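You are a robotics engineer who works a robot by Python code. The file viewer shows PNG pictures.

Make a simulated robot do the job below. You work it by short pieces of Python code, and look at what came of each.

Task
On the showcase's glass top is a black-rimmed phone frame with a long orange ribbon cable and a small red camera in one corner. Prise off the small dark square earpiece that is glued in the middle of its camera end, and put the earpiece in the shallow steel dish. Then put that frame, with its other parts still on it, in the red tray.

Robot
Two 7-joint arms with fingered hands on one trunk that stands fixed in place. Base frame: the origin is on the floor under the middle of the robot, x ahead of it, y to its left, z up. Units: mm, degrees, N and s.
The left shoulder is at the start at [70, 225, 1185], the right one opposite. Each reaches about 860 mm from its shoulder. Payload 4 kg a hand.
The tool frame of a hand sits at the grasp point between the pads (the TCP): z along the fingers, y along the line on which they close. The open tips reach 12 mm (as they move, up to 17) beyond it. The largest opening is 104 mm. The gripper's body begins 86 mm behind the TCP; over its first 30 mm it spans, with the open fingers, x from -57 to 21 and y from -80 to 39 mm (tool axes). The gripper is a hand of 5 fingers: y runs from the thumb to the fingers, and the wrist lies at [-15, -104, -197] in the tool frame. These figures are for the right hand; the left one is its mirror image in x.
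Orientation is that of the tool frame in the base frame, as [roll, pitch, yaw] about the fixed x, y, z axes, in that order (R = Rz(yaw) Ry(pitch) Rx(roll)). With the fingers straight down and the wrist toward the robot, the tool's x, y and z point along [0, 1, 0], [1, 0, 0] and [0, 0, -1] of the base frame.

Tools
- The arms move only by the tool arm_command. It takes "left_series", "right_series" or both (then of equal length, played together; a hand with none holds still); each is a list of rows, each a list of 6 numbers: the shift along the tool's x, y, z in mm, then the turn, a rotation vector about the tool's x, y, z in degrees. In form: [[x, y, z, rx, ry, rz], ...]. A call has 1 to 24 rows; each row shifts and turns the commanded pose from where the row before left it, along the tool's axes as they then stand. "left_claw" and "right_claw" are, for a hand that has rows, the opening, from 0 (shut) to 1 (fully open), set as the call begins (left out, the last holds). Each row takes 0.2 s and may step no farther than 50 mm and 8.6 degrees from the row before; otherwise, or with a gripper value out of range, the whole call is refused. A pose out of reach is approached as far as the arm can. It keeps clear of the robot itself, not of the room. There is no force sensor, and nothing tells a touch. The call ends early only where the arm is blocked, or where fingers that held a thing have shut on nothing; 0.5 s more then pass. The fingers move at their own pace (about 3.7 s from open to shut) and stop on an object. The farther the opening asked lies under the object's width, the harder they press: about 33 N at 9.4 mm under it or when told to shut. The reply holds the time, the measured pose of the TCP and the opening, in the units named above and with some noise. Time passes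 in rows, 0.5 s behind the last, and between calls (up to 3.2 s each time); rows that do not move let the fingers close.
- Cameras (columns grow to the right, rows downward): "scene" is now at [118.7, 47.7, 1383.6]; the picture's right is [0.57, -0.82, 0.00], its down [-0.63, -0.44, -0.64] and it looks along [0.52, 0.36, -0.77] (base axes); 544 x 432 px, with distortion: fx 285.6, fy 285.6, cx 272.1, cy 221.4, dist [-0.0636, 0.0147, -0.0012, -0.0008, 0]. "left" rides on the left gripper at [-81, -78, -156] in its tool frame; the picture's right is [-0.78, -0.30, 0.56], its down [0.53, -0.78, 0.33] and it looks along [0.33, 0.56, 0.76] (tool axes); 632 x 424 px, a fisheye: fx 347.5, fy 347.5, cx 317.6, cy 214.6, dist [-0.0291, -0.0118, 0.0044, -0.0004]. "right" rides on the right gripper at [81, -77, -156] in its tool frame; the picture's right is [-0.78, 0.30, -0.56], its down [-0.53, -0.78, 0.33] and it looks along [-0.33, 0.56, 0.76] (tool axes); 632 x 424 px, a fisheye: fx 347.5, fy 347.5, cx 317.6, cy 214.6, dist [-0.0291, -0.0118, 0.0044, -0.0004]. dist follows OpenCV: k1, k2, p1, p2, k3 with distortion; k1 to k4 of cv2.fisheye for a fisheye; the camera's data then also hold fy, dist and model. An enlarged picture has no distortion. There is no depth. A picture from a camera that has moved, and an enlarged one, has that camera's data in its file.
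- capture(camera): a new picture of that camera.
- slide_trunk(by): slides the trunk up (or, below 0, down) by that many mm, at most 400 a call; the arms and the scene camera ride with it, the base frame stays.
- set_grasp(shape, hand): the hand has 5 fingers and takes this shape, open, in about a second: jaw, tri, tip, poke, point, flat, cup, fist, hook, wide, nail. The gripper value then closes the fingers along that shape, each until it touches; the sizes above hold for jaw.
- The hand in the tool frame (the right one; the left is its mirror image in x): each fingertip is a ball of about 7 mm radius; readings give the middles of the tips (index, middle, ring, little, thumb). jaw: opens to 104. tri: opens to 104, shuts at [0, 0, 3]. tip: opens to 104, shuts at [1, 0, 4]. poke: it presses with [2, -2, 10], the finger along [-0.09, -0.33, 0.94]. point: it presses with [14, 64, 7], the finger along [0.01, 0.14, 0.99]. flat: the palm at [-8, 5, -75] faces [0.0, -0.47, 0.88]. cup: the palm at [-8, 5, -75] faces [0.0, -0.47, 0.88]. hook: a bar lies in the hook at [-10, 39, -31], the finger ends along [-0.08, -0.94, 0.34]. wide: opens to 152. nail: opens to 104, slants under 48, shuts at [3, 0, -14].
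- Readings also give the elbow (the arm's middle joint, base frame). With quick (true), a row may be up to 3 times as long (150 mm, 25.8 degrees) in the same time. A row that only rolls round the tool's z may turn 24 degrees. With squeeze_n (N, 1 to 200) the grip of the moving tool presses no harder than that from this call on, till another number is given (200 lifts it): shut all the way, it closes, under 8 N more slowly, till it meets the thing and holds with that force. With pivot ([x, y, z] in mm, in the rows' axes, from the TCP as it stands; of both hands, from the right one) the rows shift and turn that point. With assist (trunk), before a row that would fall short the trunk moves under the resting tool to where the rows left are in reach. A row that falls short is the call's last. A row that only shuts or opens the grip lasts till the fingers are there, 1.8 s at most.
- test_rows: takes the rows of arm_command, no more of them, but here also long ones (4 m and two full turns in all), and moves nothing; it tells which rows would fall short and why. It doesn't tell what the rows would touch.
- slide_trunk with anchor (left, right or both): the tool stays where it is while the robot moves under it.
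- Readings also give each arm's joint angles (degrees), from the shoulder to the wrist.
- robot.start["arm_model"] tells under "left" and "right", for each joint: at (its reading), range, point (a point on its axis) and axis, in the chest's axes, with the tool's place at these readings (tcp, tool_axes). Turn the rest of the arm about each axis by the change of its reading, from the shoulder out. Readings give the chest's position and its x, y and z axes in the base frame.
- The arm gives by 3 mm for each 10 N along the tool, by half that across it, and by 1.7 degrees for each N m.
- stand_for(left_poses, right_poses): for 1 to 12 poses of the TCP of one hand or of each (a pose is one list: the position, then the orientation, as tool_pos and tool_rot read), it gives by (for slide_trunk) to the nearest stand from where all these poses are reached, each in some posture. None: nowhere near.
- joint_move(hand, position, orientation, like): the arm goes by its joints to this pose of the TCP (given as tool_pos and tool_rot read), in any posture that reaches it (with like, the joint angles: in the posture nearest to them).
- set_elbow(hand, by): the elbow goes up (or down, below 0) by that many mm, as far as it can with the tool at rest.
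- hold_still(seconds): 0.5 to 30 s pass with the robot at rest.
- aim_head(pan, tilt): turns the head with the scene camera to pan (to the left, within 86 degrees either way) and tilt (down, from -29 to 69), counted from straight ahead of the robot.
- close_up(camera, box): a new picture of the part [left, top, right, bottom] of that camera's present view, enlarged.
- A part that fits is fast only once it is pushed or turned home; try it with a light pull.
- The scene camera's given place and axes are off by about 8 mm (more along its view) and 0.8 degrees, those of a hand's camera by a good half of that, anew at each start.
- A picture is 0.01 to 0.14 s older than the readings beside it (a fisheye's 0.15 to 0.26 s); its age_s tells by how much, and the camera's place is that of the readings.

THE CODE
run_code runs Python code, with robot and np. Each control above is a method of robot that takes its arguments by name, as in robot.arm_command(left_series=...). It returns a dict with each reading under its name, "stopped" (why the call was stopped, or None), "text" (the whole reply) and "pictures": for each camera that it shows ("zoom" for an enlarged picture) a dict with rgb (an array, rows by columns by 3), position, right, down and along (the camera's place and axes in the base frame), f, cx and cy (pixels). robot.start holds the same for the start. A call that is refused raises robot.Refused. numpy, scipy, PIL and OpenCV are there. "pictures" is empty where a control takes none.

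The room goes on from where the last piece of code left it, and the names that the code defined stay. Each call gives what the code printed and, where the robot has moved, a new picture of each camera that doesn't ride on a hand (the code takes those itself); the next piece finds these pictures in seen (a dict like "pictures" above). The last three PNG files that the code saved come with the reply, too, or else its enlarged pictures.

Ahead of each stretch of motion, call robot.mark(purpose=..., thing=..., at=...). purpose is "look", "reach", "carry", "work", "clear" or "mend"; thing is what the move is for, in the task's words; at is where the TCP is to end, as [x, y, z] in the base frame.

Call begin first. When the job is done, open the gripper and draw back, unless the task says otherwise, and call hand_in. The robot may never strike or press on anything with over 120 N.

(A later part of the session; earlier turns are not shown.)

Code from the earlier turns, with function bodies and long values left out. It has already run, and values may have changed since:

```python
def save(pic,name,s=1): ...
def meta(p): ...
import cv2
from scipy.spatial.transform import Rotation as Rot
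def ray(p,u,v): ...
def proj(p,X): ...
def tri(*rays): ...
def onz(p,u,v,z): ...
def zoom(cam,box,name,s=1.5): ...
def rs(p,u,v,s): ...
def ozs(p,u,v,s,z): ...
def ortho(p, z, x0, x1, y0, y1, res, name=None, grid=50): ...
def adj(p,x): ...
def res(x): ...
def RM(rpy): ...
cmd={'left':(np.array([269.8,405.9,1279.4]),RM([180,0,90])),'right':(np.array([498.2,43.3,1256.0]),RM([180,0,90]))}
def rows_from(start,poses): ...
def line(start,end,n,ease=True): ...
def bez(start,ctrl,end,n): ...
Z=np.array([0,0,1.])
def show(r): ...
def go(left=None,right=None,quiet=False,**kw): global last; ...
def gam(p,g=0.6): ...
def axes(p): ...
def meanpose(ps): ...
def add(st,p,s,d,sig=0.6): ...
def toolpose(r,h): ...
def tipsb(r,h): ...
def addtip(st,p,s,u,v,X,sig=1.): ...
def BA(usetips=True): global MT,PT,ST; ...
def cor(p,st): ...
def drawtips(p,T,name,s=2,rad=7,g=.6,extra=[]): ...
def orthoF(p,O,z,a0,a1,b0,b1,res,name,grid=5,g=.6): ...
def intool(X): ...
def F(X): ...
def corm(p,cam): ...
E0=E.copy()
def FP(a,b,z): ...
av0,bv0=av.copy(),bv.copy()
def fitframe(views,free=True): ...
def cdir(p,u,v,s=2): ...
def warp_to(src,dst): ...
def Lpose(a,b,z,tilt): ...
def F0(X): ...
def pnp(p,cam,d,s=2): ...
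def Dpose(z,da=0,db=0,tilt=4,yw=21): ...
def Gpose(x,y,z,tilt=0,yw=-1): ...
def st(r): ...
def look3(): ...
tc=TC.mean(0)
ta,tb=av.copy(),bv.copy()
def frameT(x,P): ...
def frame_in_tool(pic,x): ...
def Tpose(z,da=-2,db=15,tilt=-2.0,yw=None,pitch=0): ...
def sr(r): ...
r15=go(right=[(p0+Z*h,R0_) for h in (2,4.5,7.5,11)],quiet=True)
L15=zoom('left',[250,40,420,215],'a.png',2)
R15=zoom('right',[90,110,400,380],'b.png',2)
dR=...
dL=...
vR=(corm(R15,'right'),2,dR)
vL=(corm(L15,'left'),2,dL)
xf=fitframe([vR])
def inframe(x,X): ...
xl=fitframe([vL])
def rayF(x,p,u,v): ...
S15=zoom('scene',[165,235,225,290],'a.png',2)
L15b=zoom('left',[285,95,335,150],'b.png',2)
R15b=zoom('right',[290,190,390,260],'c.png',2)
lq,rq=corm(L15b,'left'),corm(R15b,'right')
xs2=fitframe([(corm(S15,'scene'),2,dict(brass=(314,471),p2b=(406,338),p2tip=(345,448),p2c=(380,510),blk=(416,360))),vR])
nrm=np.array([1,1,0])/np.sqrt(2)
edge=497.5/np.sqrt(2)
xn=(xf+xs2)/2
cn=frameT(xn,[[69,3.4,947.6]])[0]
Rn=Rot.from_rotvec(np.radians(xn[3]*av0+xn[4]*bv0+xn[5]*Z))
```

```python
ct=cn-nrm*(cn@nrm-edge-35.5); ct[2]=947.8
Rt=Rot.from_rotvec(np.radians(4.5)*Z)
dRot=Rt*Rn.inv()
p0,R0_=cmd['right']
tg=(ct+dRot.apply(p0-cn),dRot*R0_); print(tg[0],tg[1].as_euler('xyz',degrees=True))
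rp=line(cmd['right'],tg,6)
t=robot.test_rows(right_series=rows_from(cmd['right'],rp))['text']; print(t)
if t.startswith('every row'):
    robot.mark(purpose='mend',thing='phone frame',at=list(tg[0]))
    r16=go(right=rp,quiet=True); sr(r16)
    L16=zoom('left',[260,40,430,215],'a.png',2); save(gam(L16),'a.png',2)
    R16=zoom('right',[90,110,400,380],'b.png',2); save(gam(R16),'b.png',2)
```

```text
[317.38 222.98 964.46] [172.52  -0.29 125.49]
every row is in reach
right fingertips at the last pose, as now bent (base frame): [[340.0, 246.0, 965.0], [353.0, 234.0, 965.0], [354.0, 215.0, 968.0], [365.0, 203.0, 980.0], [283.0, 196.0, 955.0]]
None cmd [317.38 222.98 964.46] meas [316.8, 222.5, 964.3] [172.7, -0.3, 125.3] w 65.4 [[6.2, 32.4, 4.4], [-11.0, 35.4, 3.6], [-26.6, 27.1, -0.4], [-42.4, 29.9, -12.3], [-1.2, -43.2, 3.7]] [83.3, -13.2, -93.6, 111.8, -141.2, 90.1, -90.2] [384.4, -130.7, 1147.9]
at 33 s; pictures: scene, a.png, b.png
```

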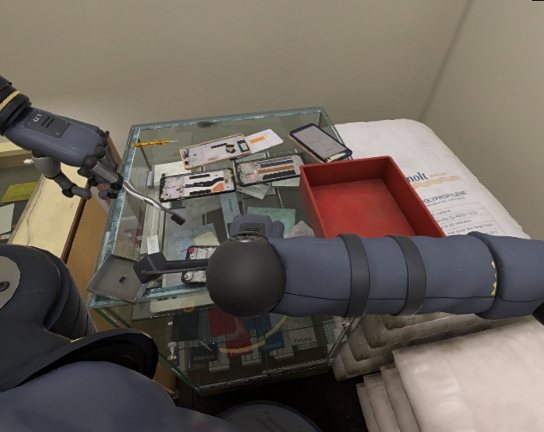

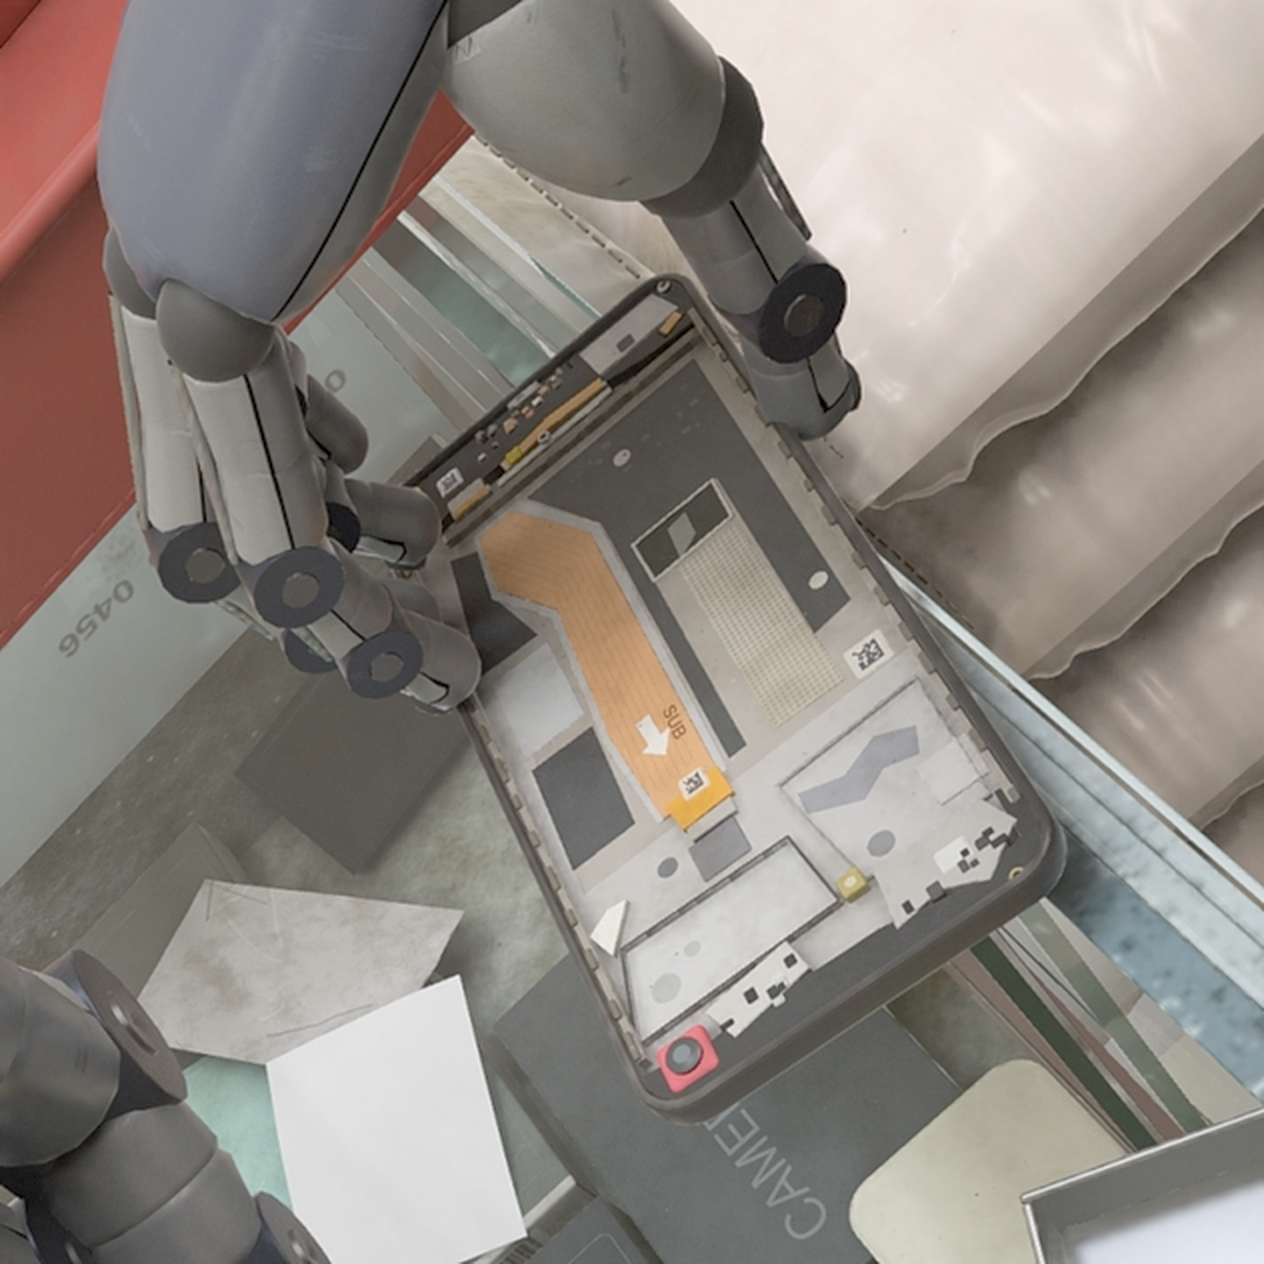

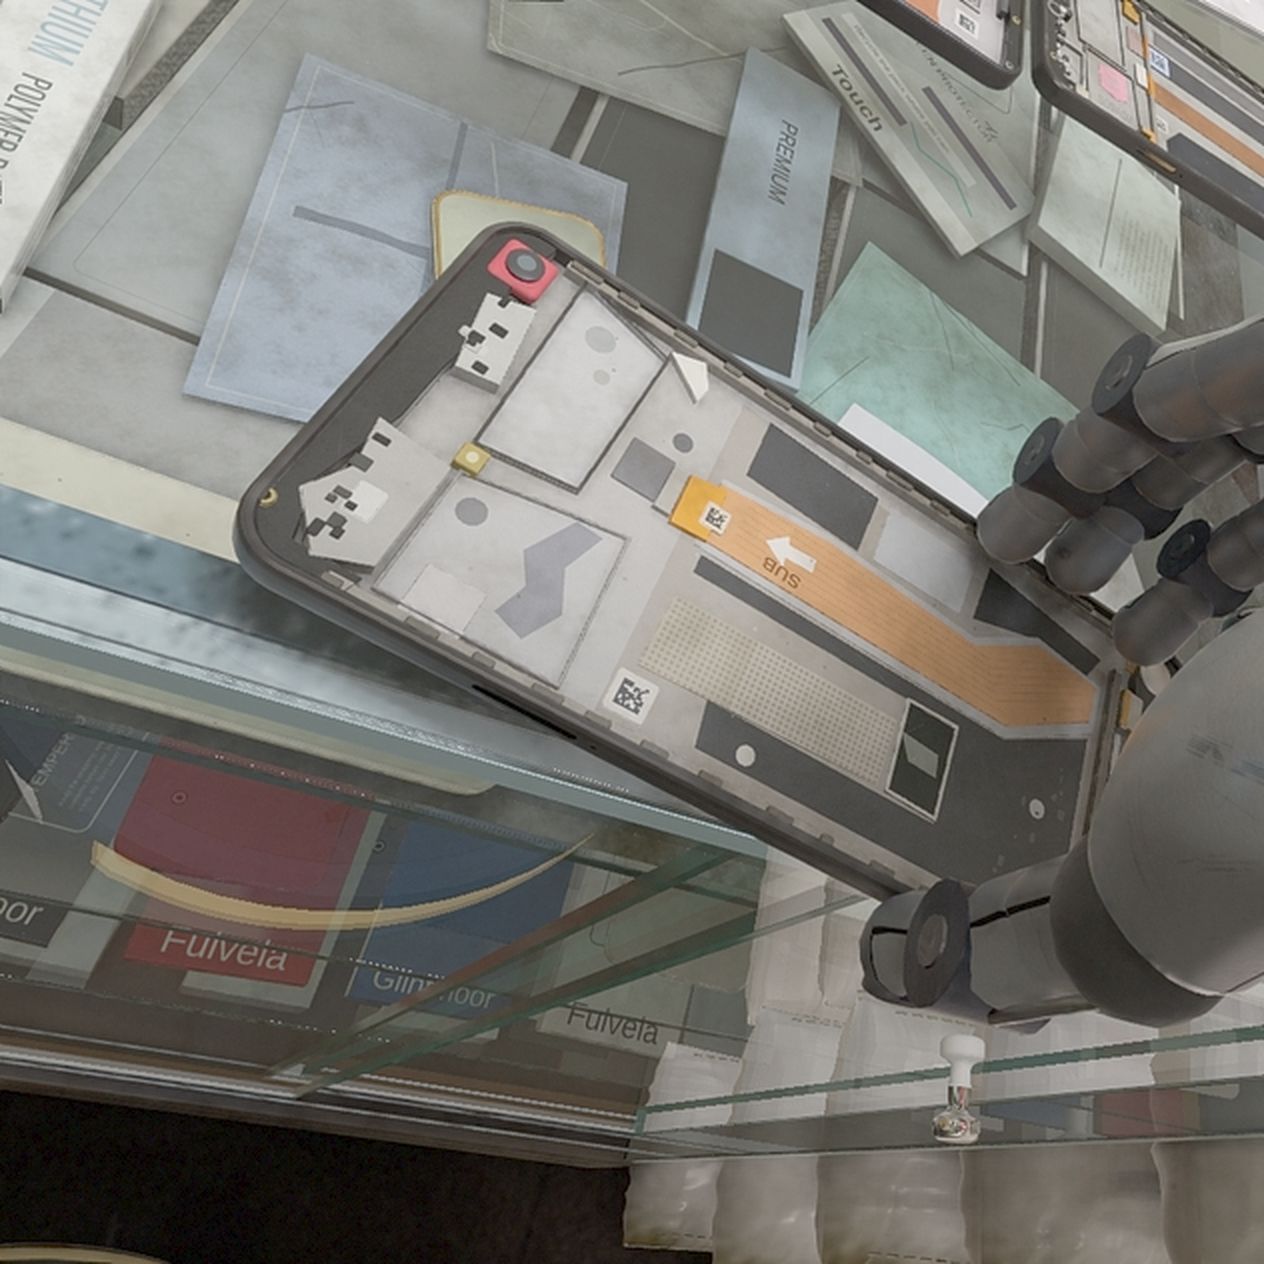

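```python
def creep(pa,pb,pts=((525,264),(471,457),(631,695),(715,517),(1037,809),(920,760),(1060,690))):
    A=cv2.cvtColor(np.ascontiguousarray(pa['rgb']),cv2.COLOR_RGB2GRAY).astype(np.float32);B=cv2.cvtColor(np.ascontiguousarray(pb['rgb']),cv2.COLOR_RGB2GRAY).astype(np.float32); o=[]
    w=cv2.createHanningWindow((32,32),cv2.CV_32F)
    for u,v in pts:
        u//=2;v//=2; o.append(cv2.phaseCorrelate(A[v-16:v+16,u-16:u+16].copy(),B[v-16:v+16,u-16:u+16].copy(),w)[0])
    return np.array(o)
c=creep(R15,R16); print(c.T)
xf16=fitframe([(corm(R16,'right'),2,dR)]); FT=frame_in_tool(R16,xf16); print(FT); FC=FT[0].copy()
fa=FT[2]-FT[1]; fa/=np.linalg.norm(fa); fb=FT[4]-FT[3]; fb/=np.linalg.norm(fb)
RT=Rot.from_matrix(np.stack([ta,tb,Z],1)@np.stack([fa,fb,np.cross(fa,fb)],1).T); print(RT.as_euler('xyz',degrees=True))
def Tp(da,db,z,dy=0):
    R=Rot.from_rotvec(np.radians(dy)*Z)*RT
    return (np.array([tc[0],tc[1],z])+ta*da+tb*db-R.apply(FC),R)
w1=Tp(-238,-10,966,-6)
rp=bez(cmd['right'],[cmd['right'][0]+Z*10],w1,7)
t=robot.test_rows(right_series=rows_from(cmd['right'],rp+[Tp(-200,5,1026,-4),Tp(-2,15,1026),Tp(-2,15,950)]))['text']; print(t)
if t.startswith('every row') and np.abs(c).max()<.6:
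    robot.mark(purpose='carry',thing='phone frame',at=list(Tp(-2,15,951)[0]))
    r17=go(right=rp,quiet=True); sr(r17)
    R17=zoom('right',[90,110,400,380],'b.png',2); save(gam(R17),'b.png',2); print(creep(R15,R17).T)
```

```text
[[-0.07  0.01 -0.02 -0.02  0.07  0.01  0.02]
 [-0.07 -0.02 -0.08  0.04 -0.1  -0.08 -0.26]]
x [-11.87 -12.92  -0.34  -0.04  -0.19   4.1 ] shift ab 5.195163401421745 -16.75715811145746 rms 0.7698831494665687
[[ 30.93  -1.34  16.71]
 [110.9   -0.26  17.3 ]
 [-49.04  -2.42  16.13]
 [ 31.45 -37.41  11.95]
 [ 30.41  34.93  21.5 ]]
[172.47  -0.31 135.51]
every row is in reach
right fingertips at the last pose, as now bent (base frame): [[559.0, 117.0, 966.0], [573.0, 107.0, 966.0], [578.0, 90.0, 969.0], [591.0, 80.0, 981.0], [511.0, 59.0, 956.0]]
None cmd [354.03 239.06 982.58] meas [355.0, 238.7, 982.6] [172.5, -0.6, 129.5] w 65.6 [[6.2, 32.4, 4.4], [-11.0, 35.4, 3.6], [-26.6, 27.1, -0.4], [-42.4, 29.9, -12.3], [0.4, -44.3, 3.4]] [85.5, -11.1, -91.0, 106.1, -138.0, 81.8, -99.1] [388.0, -141.9, 1158.4]
[[ 1.14  0.52 -0.71 -0.16 -1.05 -0.91  0.03]
 [-1.88 -3.03 -2.8  -1.67 -0.13 -0.7  -0.09]]
at 35 s; pictures: scene, b.png
```

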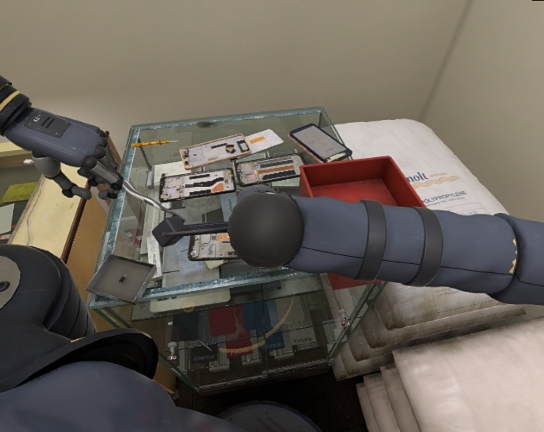

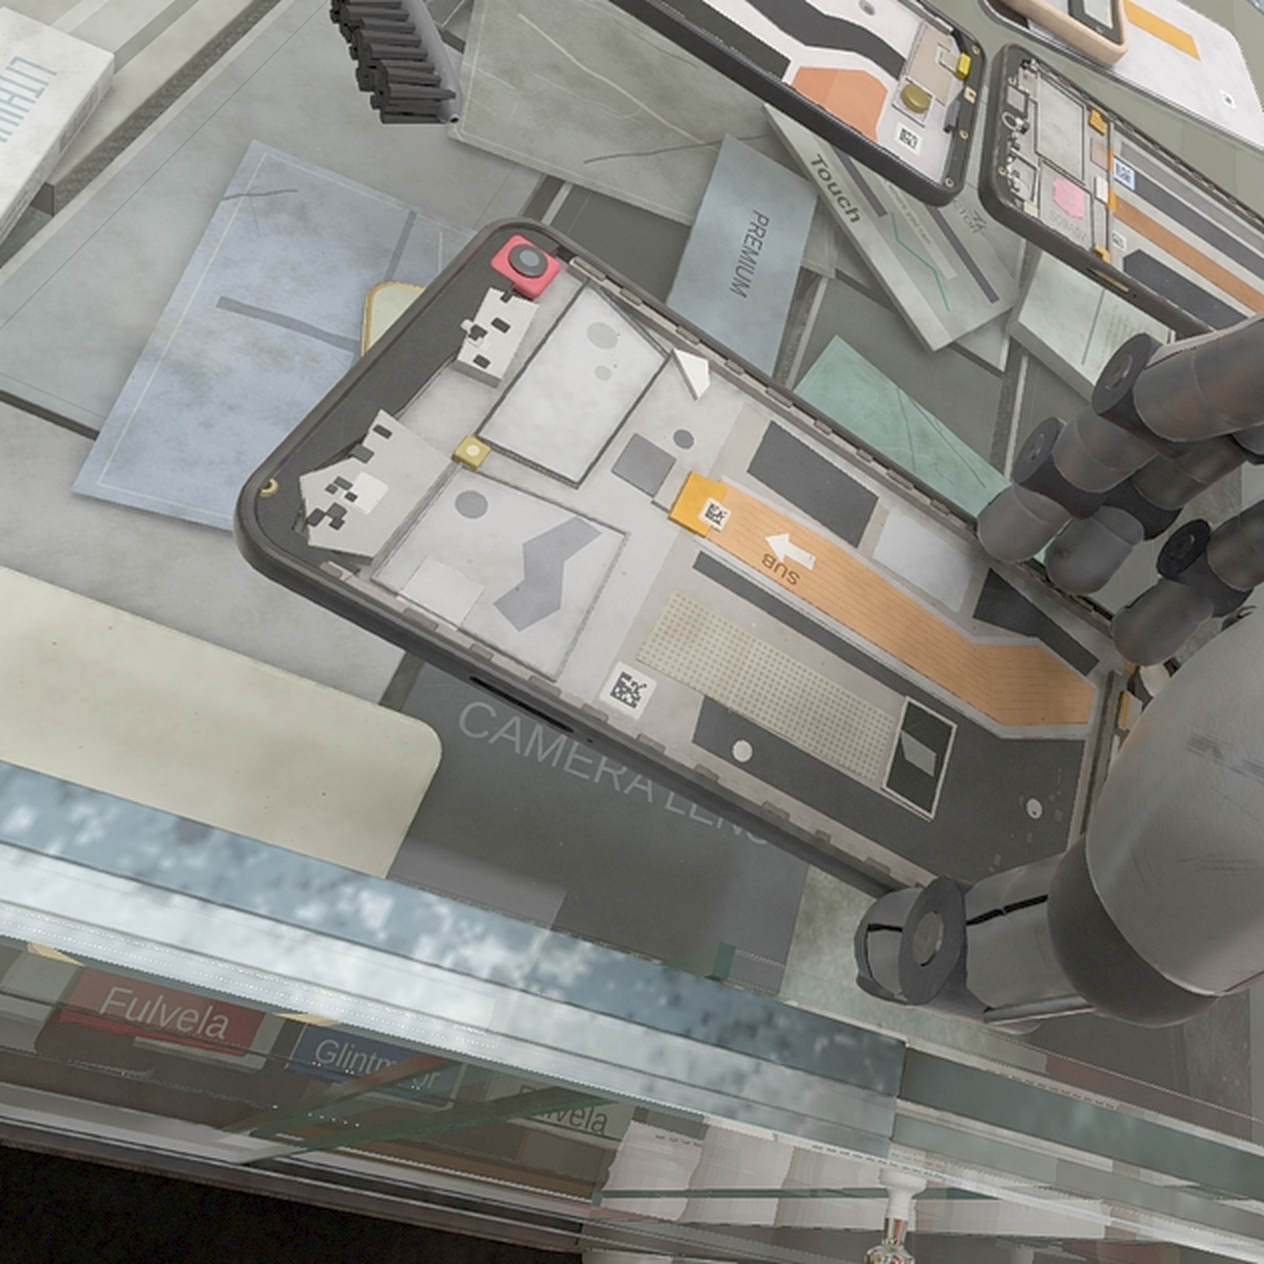

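```python
R17b=zoom('right',[290,190,390,260],'c.png',2); save(gam(R17b,.5),'c.png',2)
print(creep(R15b,R17b,pts=((60,480),(220,585),(415,830),(355,1010),(780,958),(840,1180),(965,1205))).T, R17b['f'])
dR17=dict(dot1=(1034.5,808.5),dot2=(742,750),circ=(471,504),circ2=(684,438.5),gold=(472,451),qr=(715,513.5),qr3=(629.5,689.5),lens=(527.5,260),brass=(267,486),bc2=(692,740))
x17=fitframe([(corm(R17,'right'),2,dR17)]); FT17=frame_in_tool(R17,x17); print(FT17-FT)
```

```text
[[ 5.01  3.38 -0.16 -1.69 -0.72 -0.47 -0.33]
 [-0.69 -0.22 -0.38 -1.5   0.36  0.68  1.36]] 2156.4
x [20.39  0.56 17.1   0.17  0.1   7.72] shift ab 9.769963186794882 17.894327890534413 rms 0.5682133206523902
[[ 0.4   0.47  0.1 ]
 [ 0.38  1.28  0.36]
 [ 0.42 -0.34 -0.15]
 [ 0.78  0.47  0.14]
 [ 0.01  0.47  0.06]]
at 35 s; pictures: c.png
```

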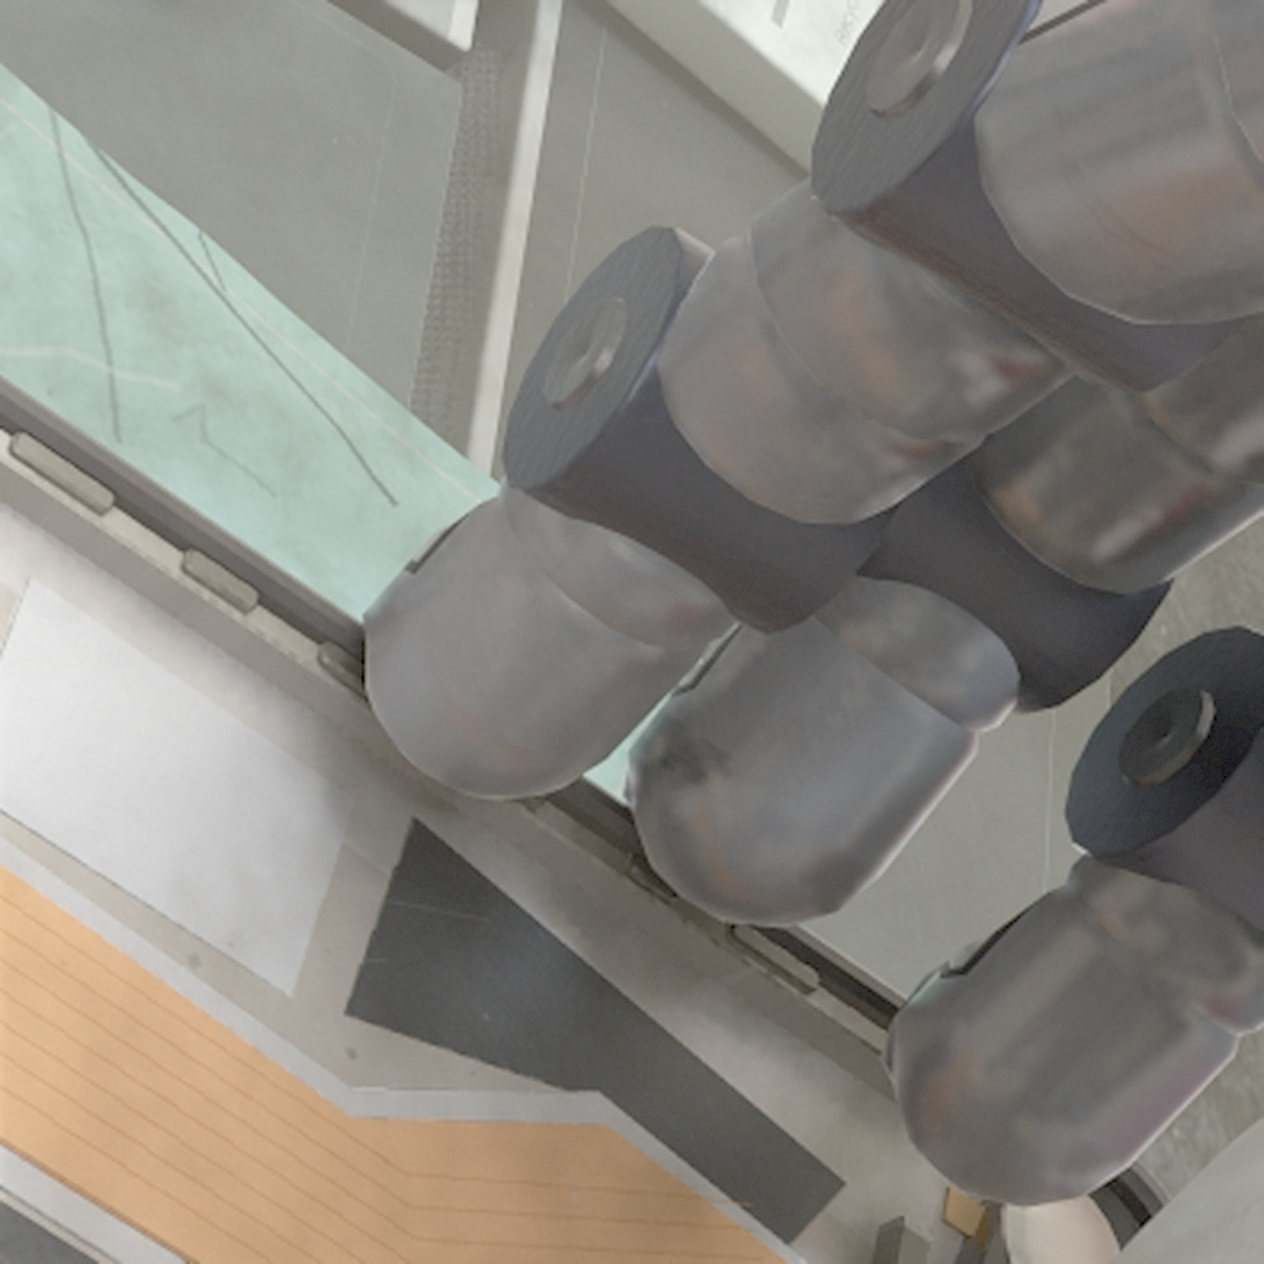

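```python
FT=FT17; FC=FT[0].copy()
fa=FT[2]-FT[1]; fa/=np.linalg.norm(fa); fb=FT[4]-FT[3]; fb/=np.linalg.norm(fb)
RT=Rot.from_rotvec(np.radians(-1.2)*ta)*Rot.from_matrix(np.stack([ta,tb,Z],1)@np.stack([fa,fb,np.cross(fa,fb)],1).T); print(RT.as_euler('xyz',degrees=True),RT.apply(FT-FC)[:,2])
W=[(-236,-9,971,-5.8),(-232,-8,981,-5.4),(-226,-6,994,-5),(-218,-4,1007,-4.5),(-207,-2,1018,-4),(-192,0,1025,-3.5),(-173,2,1028,-3),(-150,4,1030,-2.5),(-125,6,1031,-2),(-100,8,1031,-1.5),(-76,10,1031,-1),(-54,12,1031,-.6),(-35,13,1030,-.3),(-19,14,1028,0),(-8,15,1024,0),(-3,15,1016,0),(-2,15,1005,0),(-2,15,992,0),(-2,15,980,0),(-2,15,970,0),(-2,15,962,0),(-2,15,957,0),(-2,15,954.5,0)]
rp=[Tp(*w) for w in W]
t=robot.test_rows(right_series=rows_from(cmd['right'],rp))['text']; print(t)
if t.startswith('every row'):
    r18=go(right=rp,quiet=True); sr(r18)
    R18w=robot.capture(camera='right')['pictures']['right']; save(gam(R18w,.8),'a.png',2)
    R18=zoom('right',[90,110,400,380],'b.png',2); save(gam(R18),'b.png',2); print(creep(R17,R18).T)
    S18=zoom('scene',[280,140,470,300],'c.png',2)
```

```text
[173.74  -0.45 136.1 ] [ 0.   -0.   -0.    0.76 -0.77]
every row is in reach
right fingertips at the last pose, as now bent (base frame): [[559.0, 117.0, 970.0], [573.0, 108.0, 970.0], [579.0, 91.0, 973.0], [592.0, 81.0, 985.0], [511.0, 59.0, 962.0]]
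None cmd [540.7   90.83 971.06] meas [540.4, 90.8, 970.6] [173.9, -0.2, 135.9] w 63.6 [[6.2, 33.0, 4.1], [-11.0, 35.4, 3.6], [-26.6, 27.1, -0.4], [-42.4, 29.9, -12.3], [-0.9, -44.2, 3.7]] [87.1, 18.6, -91.5, 98.0, -121.0, 53.3, -136.4] [391.8, -312.1, 1166.9]
[[-1.77 -0.6   0.72 -0.28  1.89  2.08  0.33]
 [ 3.7   3.68  2.63  1.75 -0.66  0.25 -0.25]]
at 40 s; pictures: scene, a.png, b.png, c.png
```

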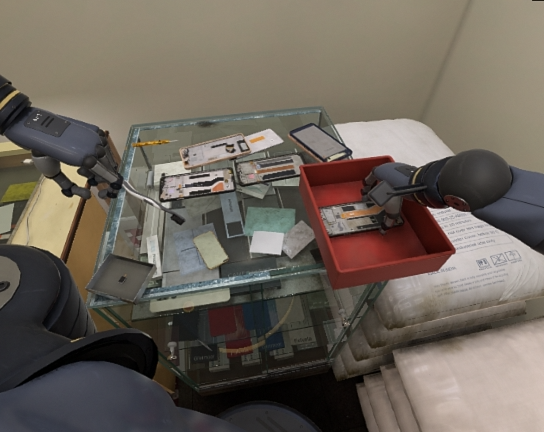

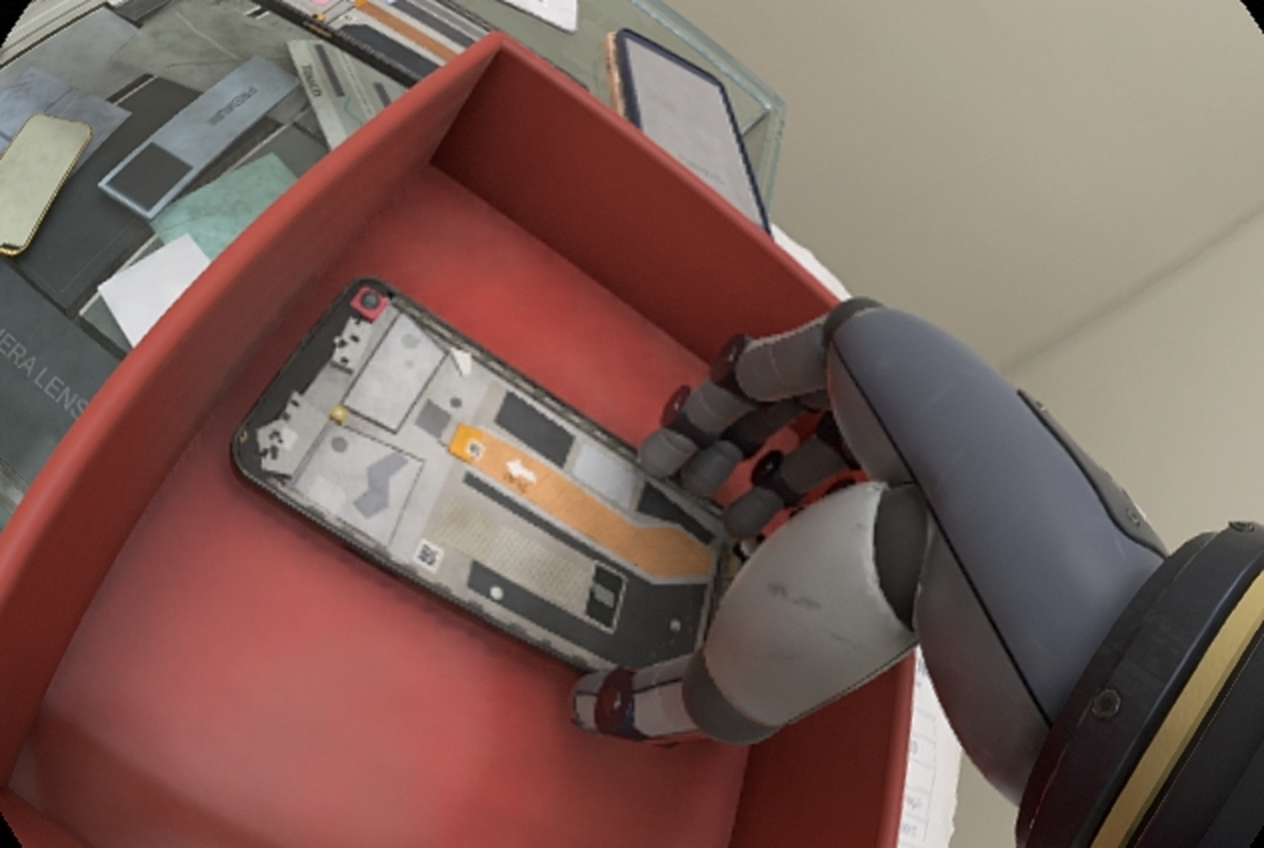

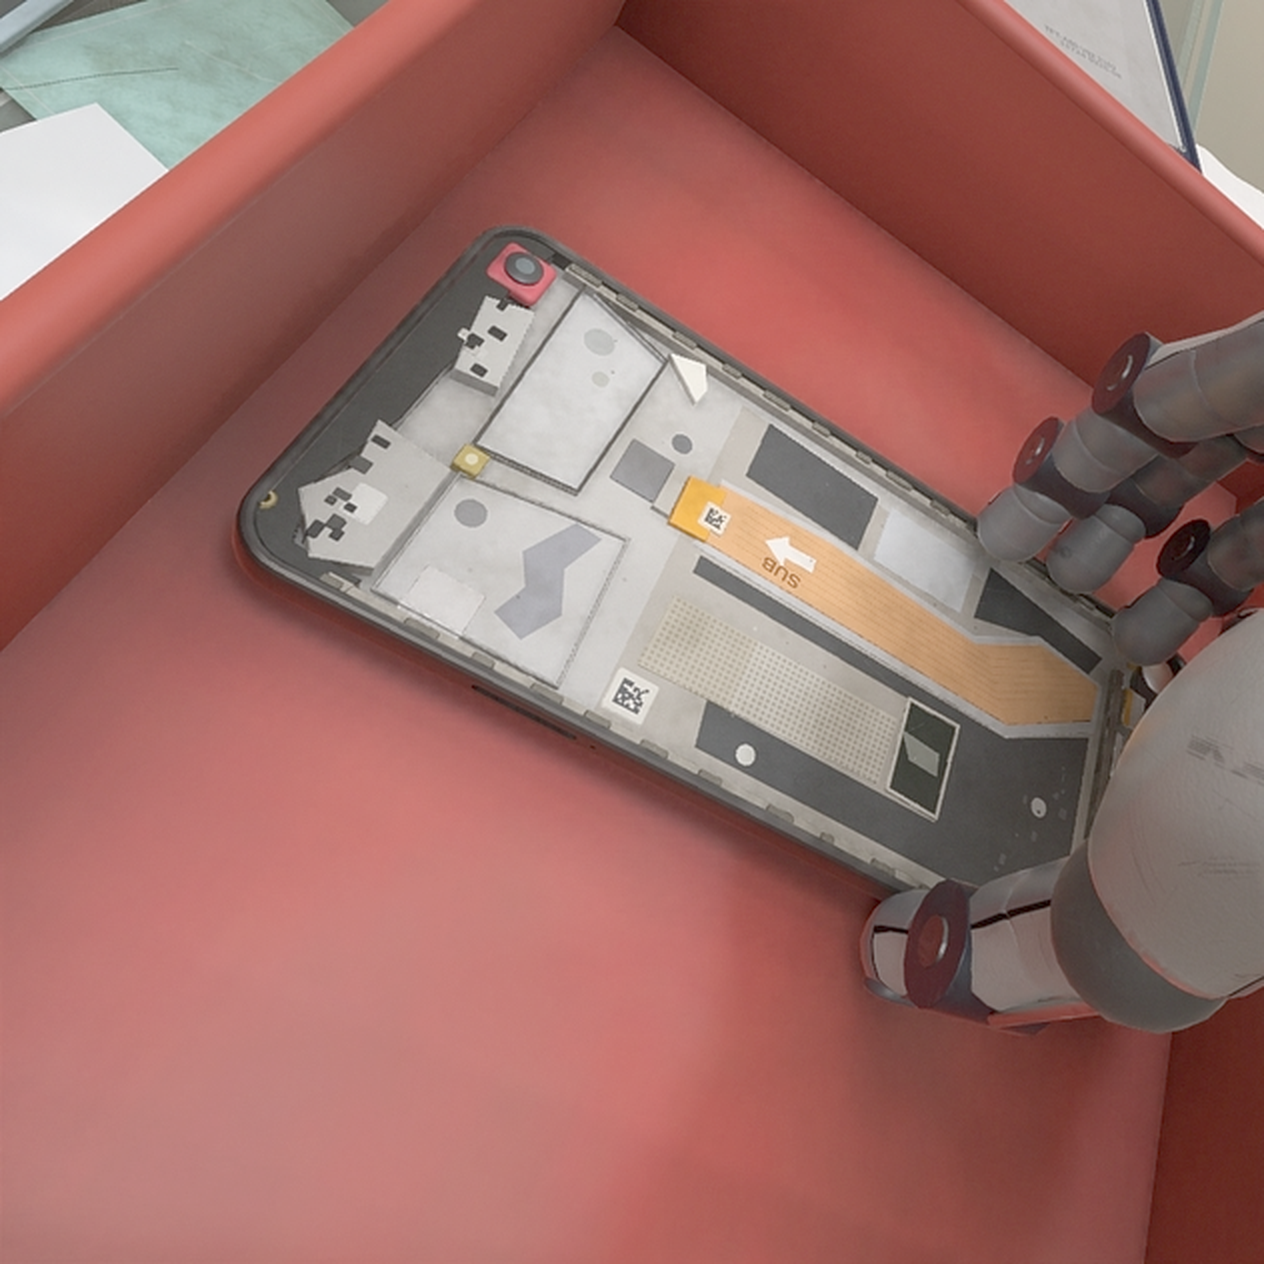

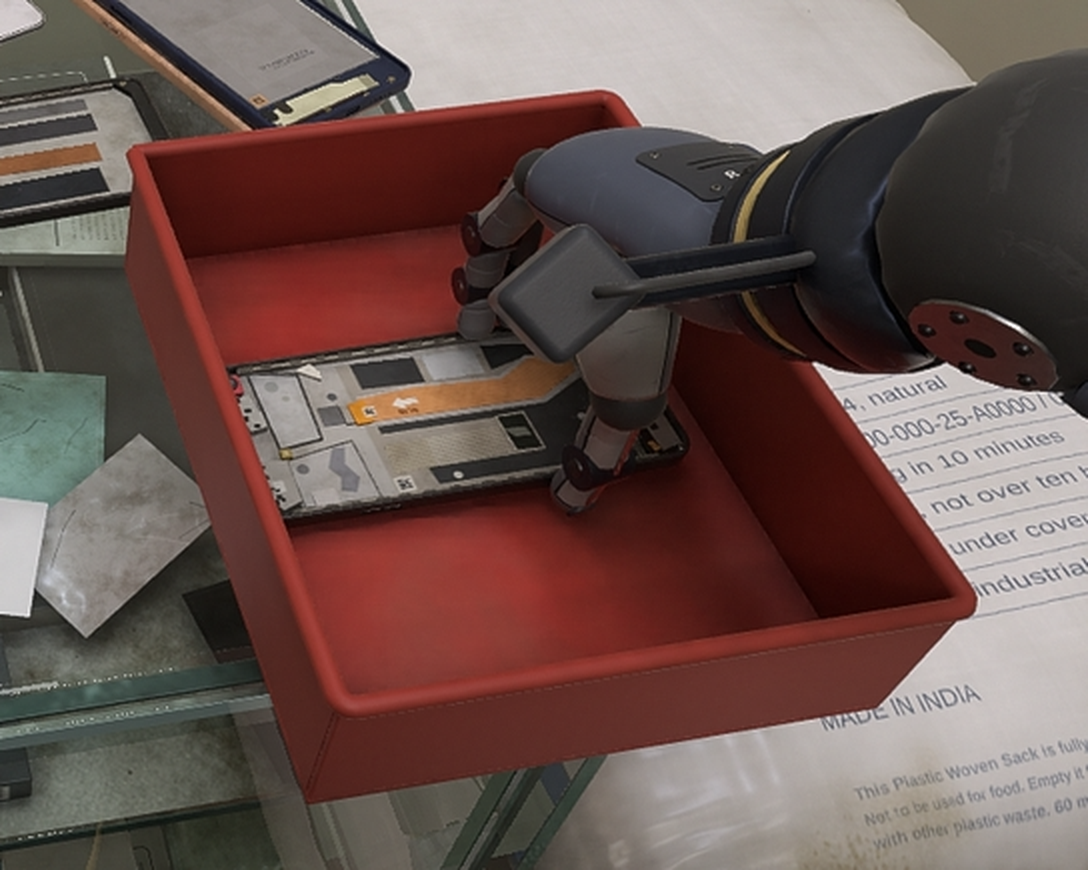

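```python
r19=go(right=[Tp(-2,15,953.2),Tp(-2,15,952.4)],quiet=True); sr(r19)
p0,R0_=cmd['right']
end=(np.array([500,20,1130.]),RM([180,0,130]))
rp=[(p0,R0_)]+bez((p0,R0_),[p0+Z*90,p0+Z*140],end,12)
t=robot.test_rows(right_series=rows_from(cmd['right'],rp))['text']; print(t)
robot.mark(purpose='clear',thing='phone frame',at=list(end[0]))
r20=go(right=rp[:1],right_claw=0.88,quiet=True); sr(r20)
if t.startswith('every row') and r20['right_gripper_width']>84:
    r21=go(right=rp[1:],right_claw=1.0,quiet=True); sr(r21)
R21=robot.capture(camera='right')['pictures']['right']; save(gam(R21,.8),'a.png',2)
S21=zoom('scene',[80,90,470,320],'c.png',2)
```

```text
None cmd [540.7   90.83 968.96] meas [540.7, 90.3, 970.6] [173.9, -0.2, 135.9] w 64.1 [[6.1, 31.4, 3.0], [-11.0, 35.4, 3.6], [-26.6, 27.1, -0.4], [-42.4, 29.9, -12.3], [0.0, -43.9, 3.1]] [87.0, 18.6, -91.5, 97.8, -120.9, 53.2, -136.6] [391.8, -312.1, 1166.9]
every row is in reach
right fingertips at the last pose, as now bent (base frame): [[521.0, 44.0, 1126.0], [534.0, 33.0, 1126.0], [538.0, 16.0, 1130.0], [551.0, 5.0, 1142.0], [466.0, -9.0, 1127.0]]
None cmd [540.7   90.83 968.96] meas [541.6, 90.7, 968.5] [173.9, -0.4, 135.9] w 93.1 [[6.2, 53.2, 3.8], [-10.7, 53.0, 3.9], [-28.7, 53.1, 0.3], [-42.6, 51.6, -15.5], [0.5, -58.0, 2.1]] [86.9, 18.6, -91.6, 97.8, -121.0, 53.1, -136.5] [389.4, -311.1, 1167.8]
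None cmd [ 500.   20. 1130.] meas [498.9, 18.2, 1127.6] [179.8, 0.0, 130.0] w 96.5 [[5.2, 58.0, 3.1], [-10.5, 59.2, 4.0], [-28.1, 59.8, 0.2], [-41.8, 53.4, -16.5], [-0.2, -60.1, 1.1]] [103.9, 27.0, -80.8, 105.7, -98.2, 73.1, -137.4] [361.6, -357.3, 1259.6]
at 46 s; pictures: scene, a.png, c.png
```

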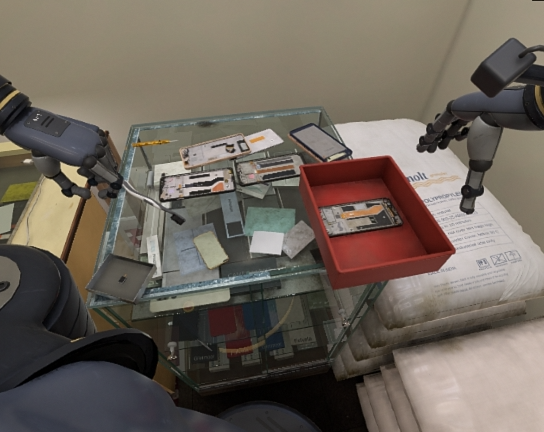

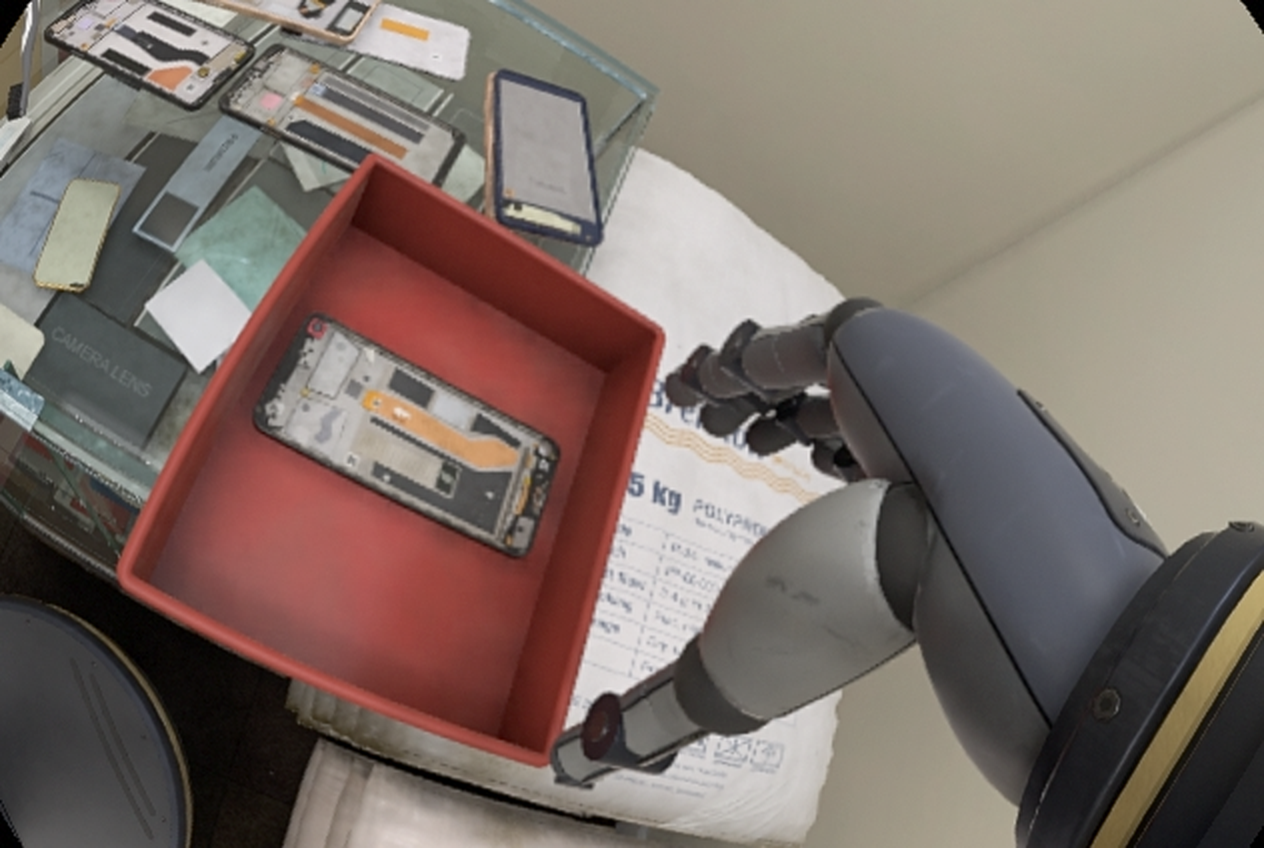

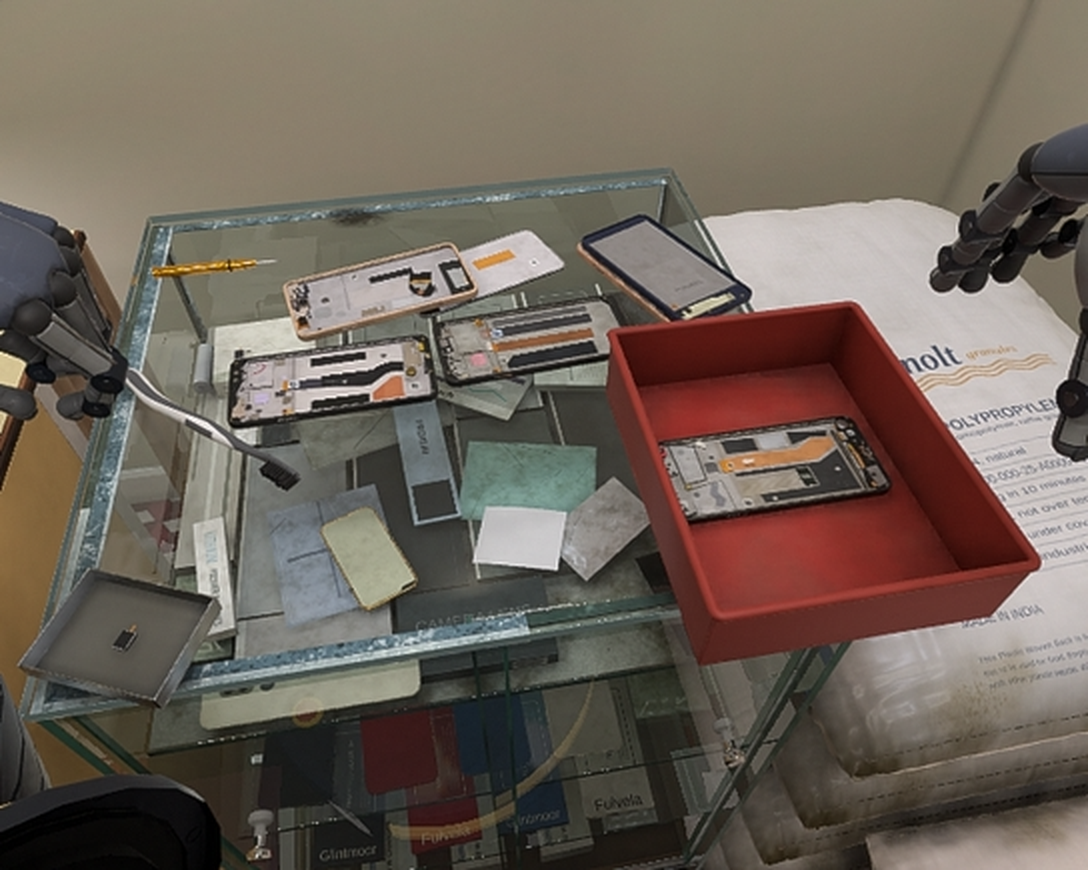

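```python
robot.mark(purpose='clear',thing='earpiece',at=list(cmd['left'][0]))
r22=go(left=[cmd['left']],left_claw=1.0,quiet=True); st(r22)
a=zoom('right',[115,145,295,290],'a.png',2); save(gam(a,.8),'a.png',2)
b=zoom('scene',[75,235,175,315],'b.png',1.5)
```

```text
None cmd [ 225.  430. 1070.] meas [225.5, 429.7, 1070.5] [-179.8, -0.1, 35.1] w 97.8 [0.4, 57.7, 2.9] [-0.5, -59.3, 2.2] [[259.00346818921486, 382.73444517071755, 1067.3993099361708], [190.99175221068262, 477.93676351531434, 1068.5061394033908]]
at 49 s; pictures: scene, a.png, b.png
```

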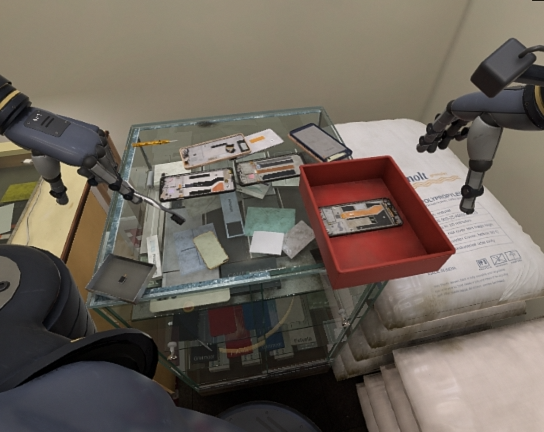

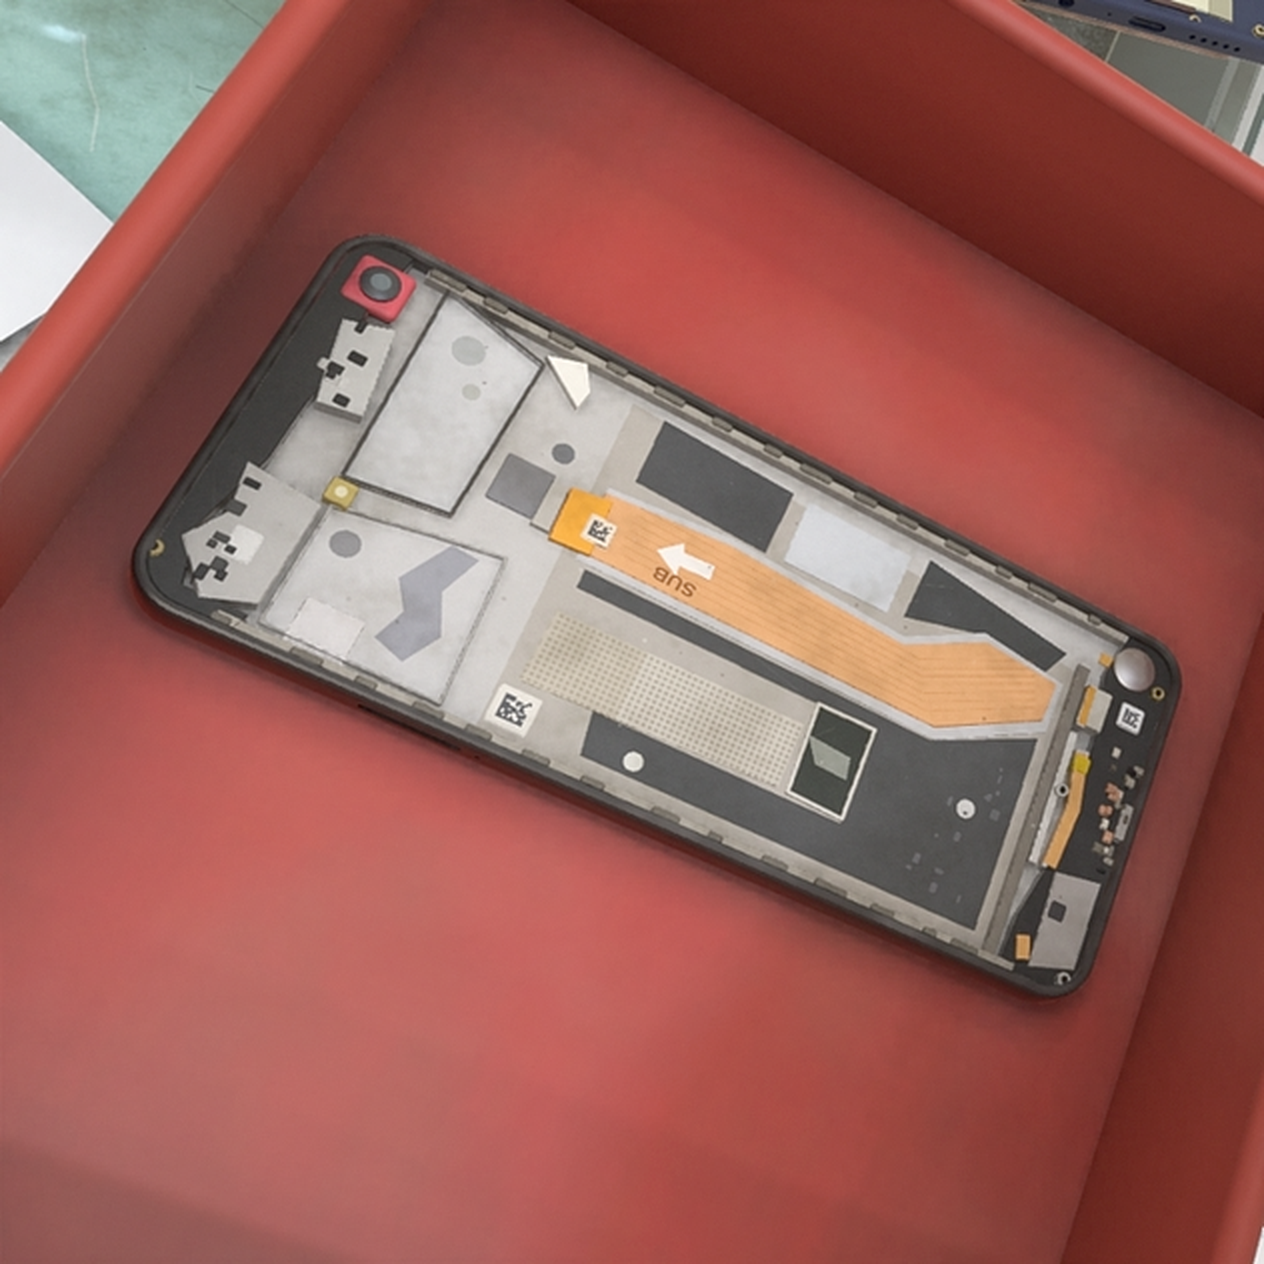

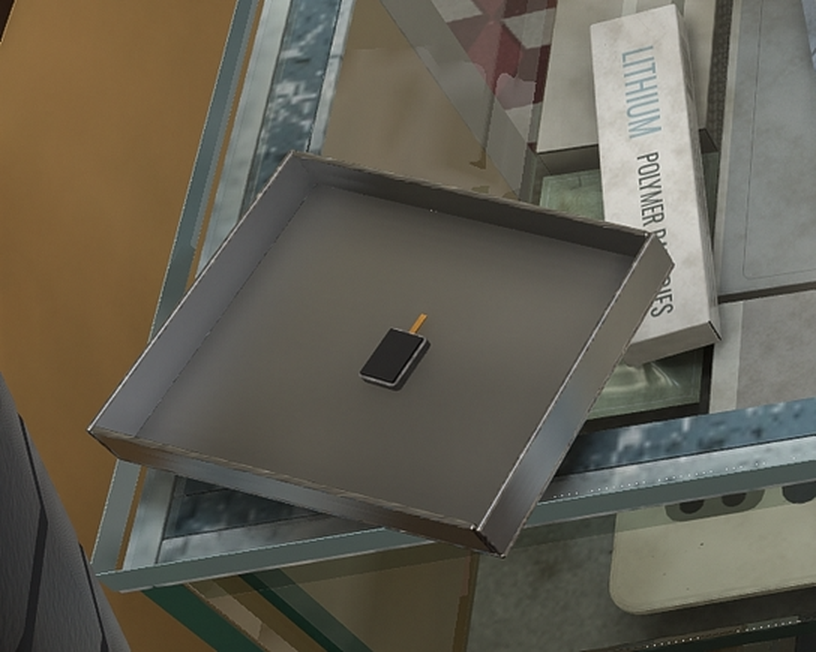

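Request:
hand_in()

```text
Handed in.
```

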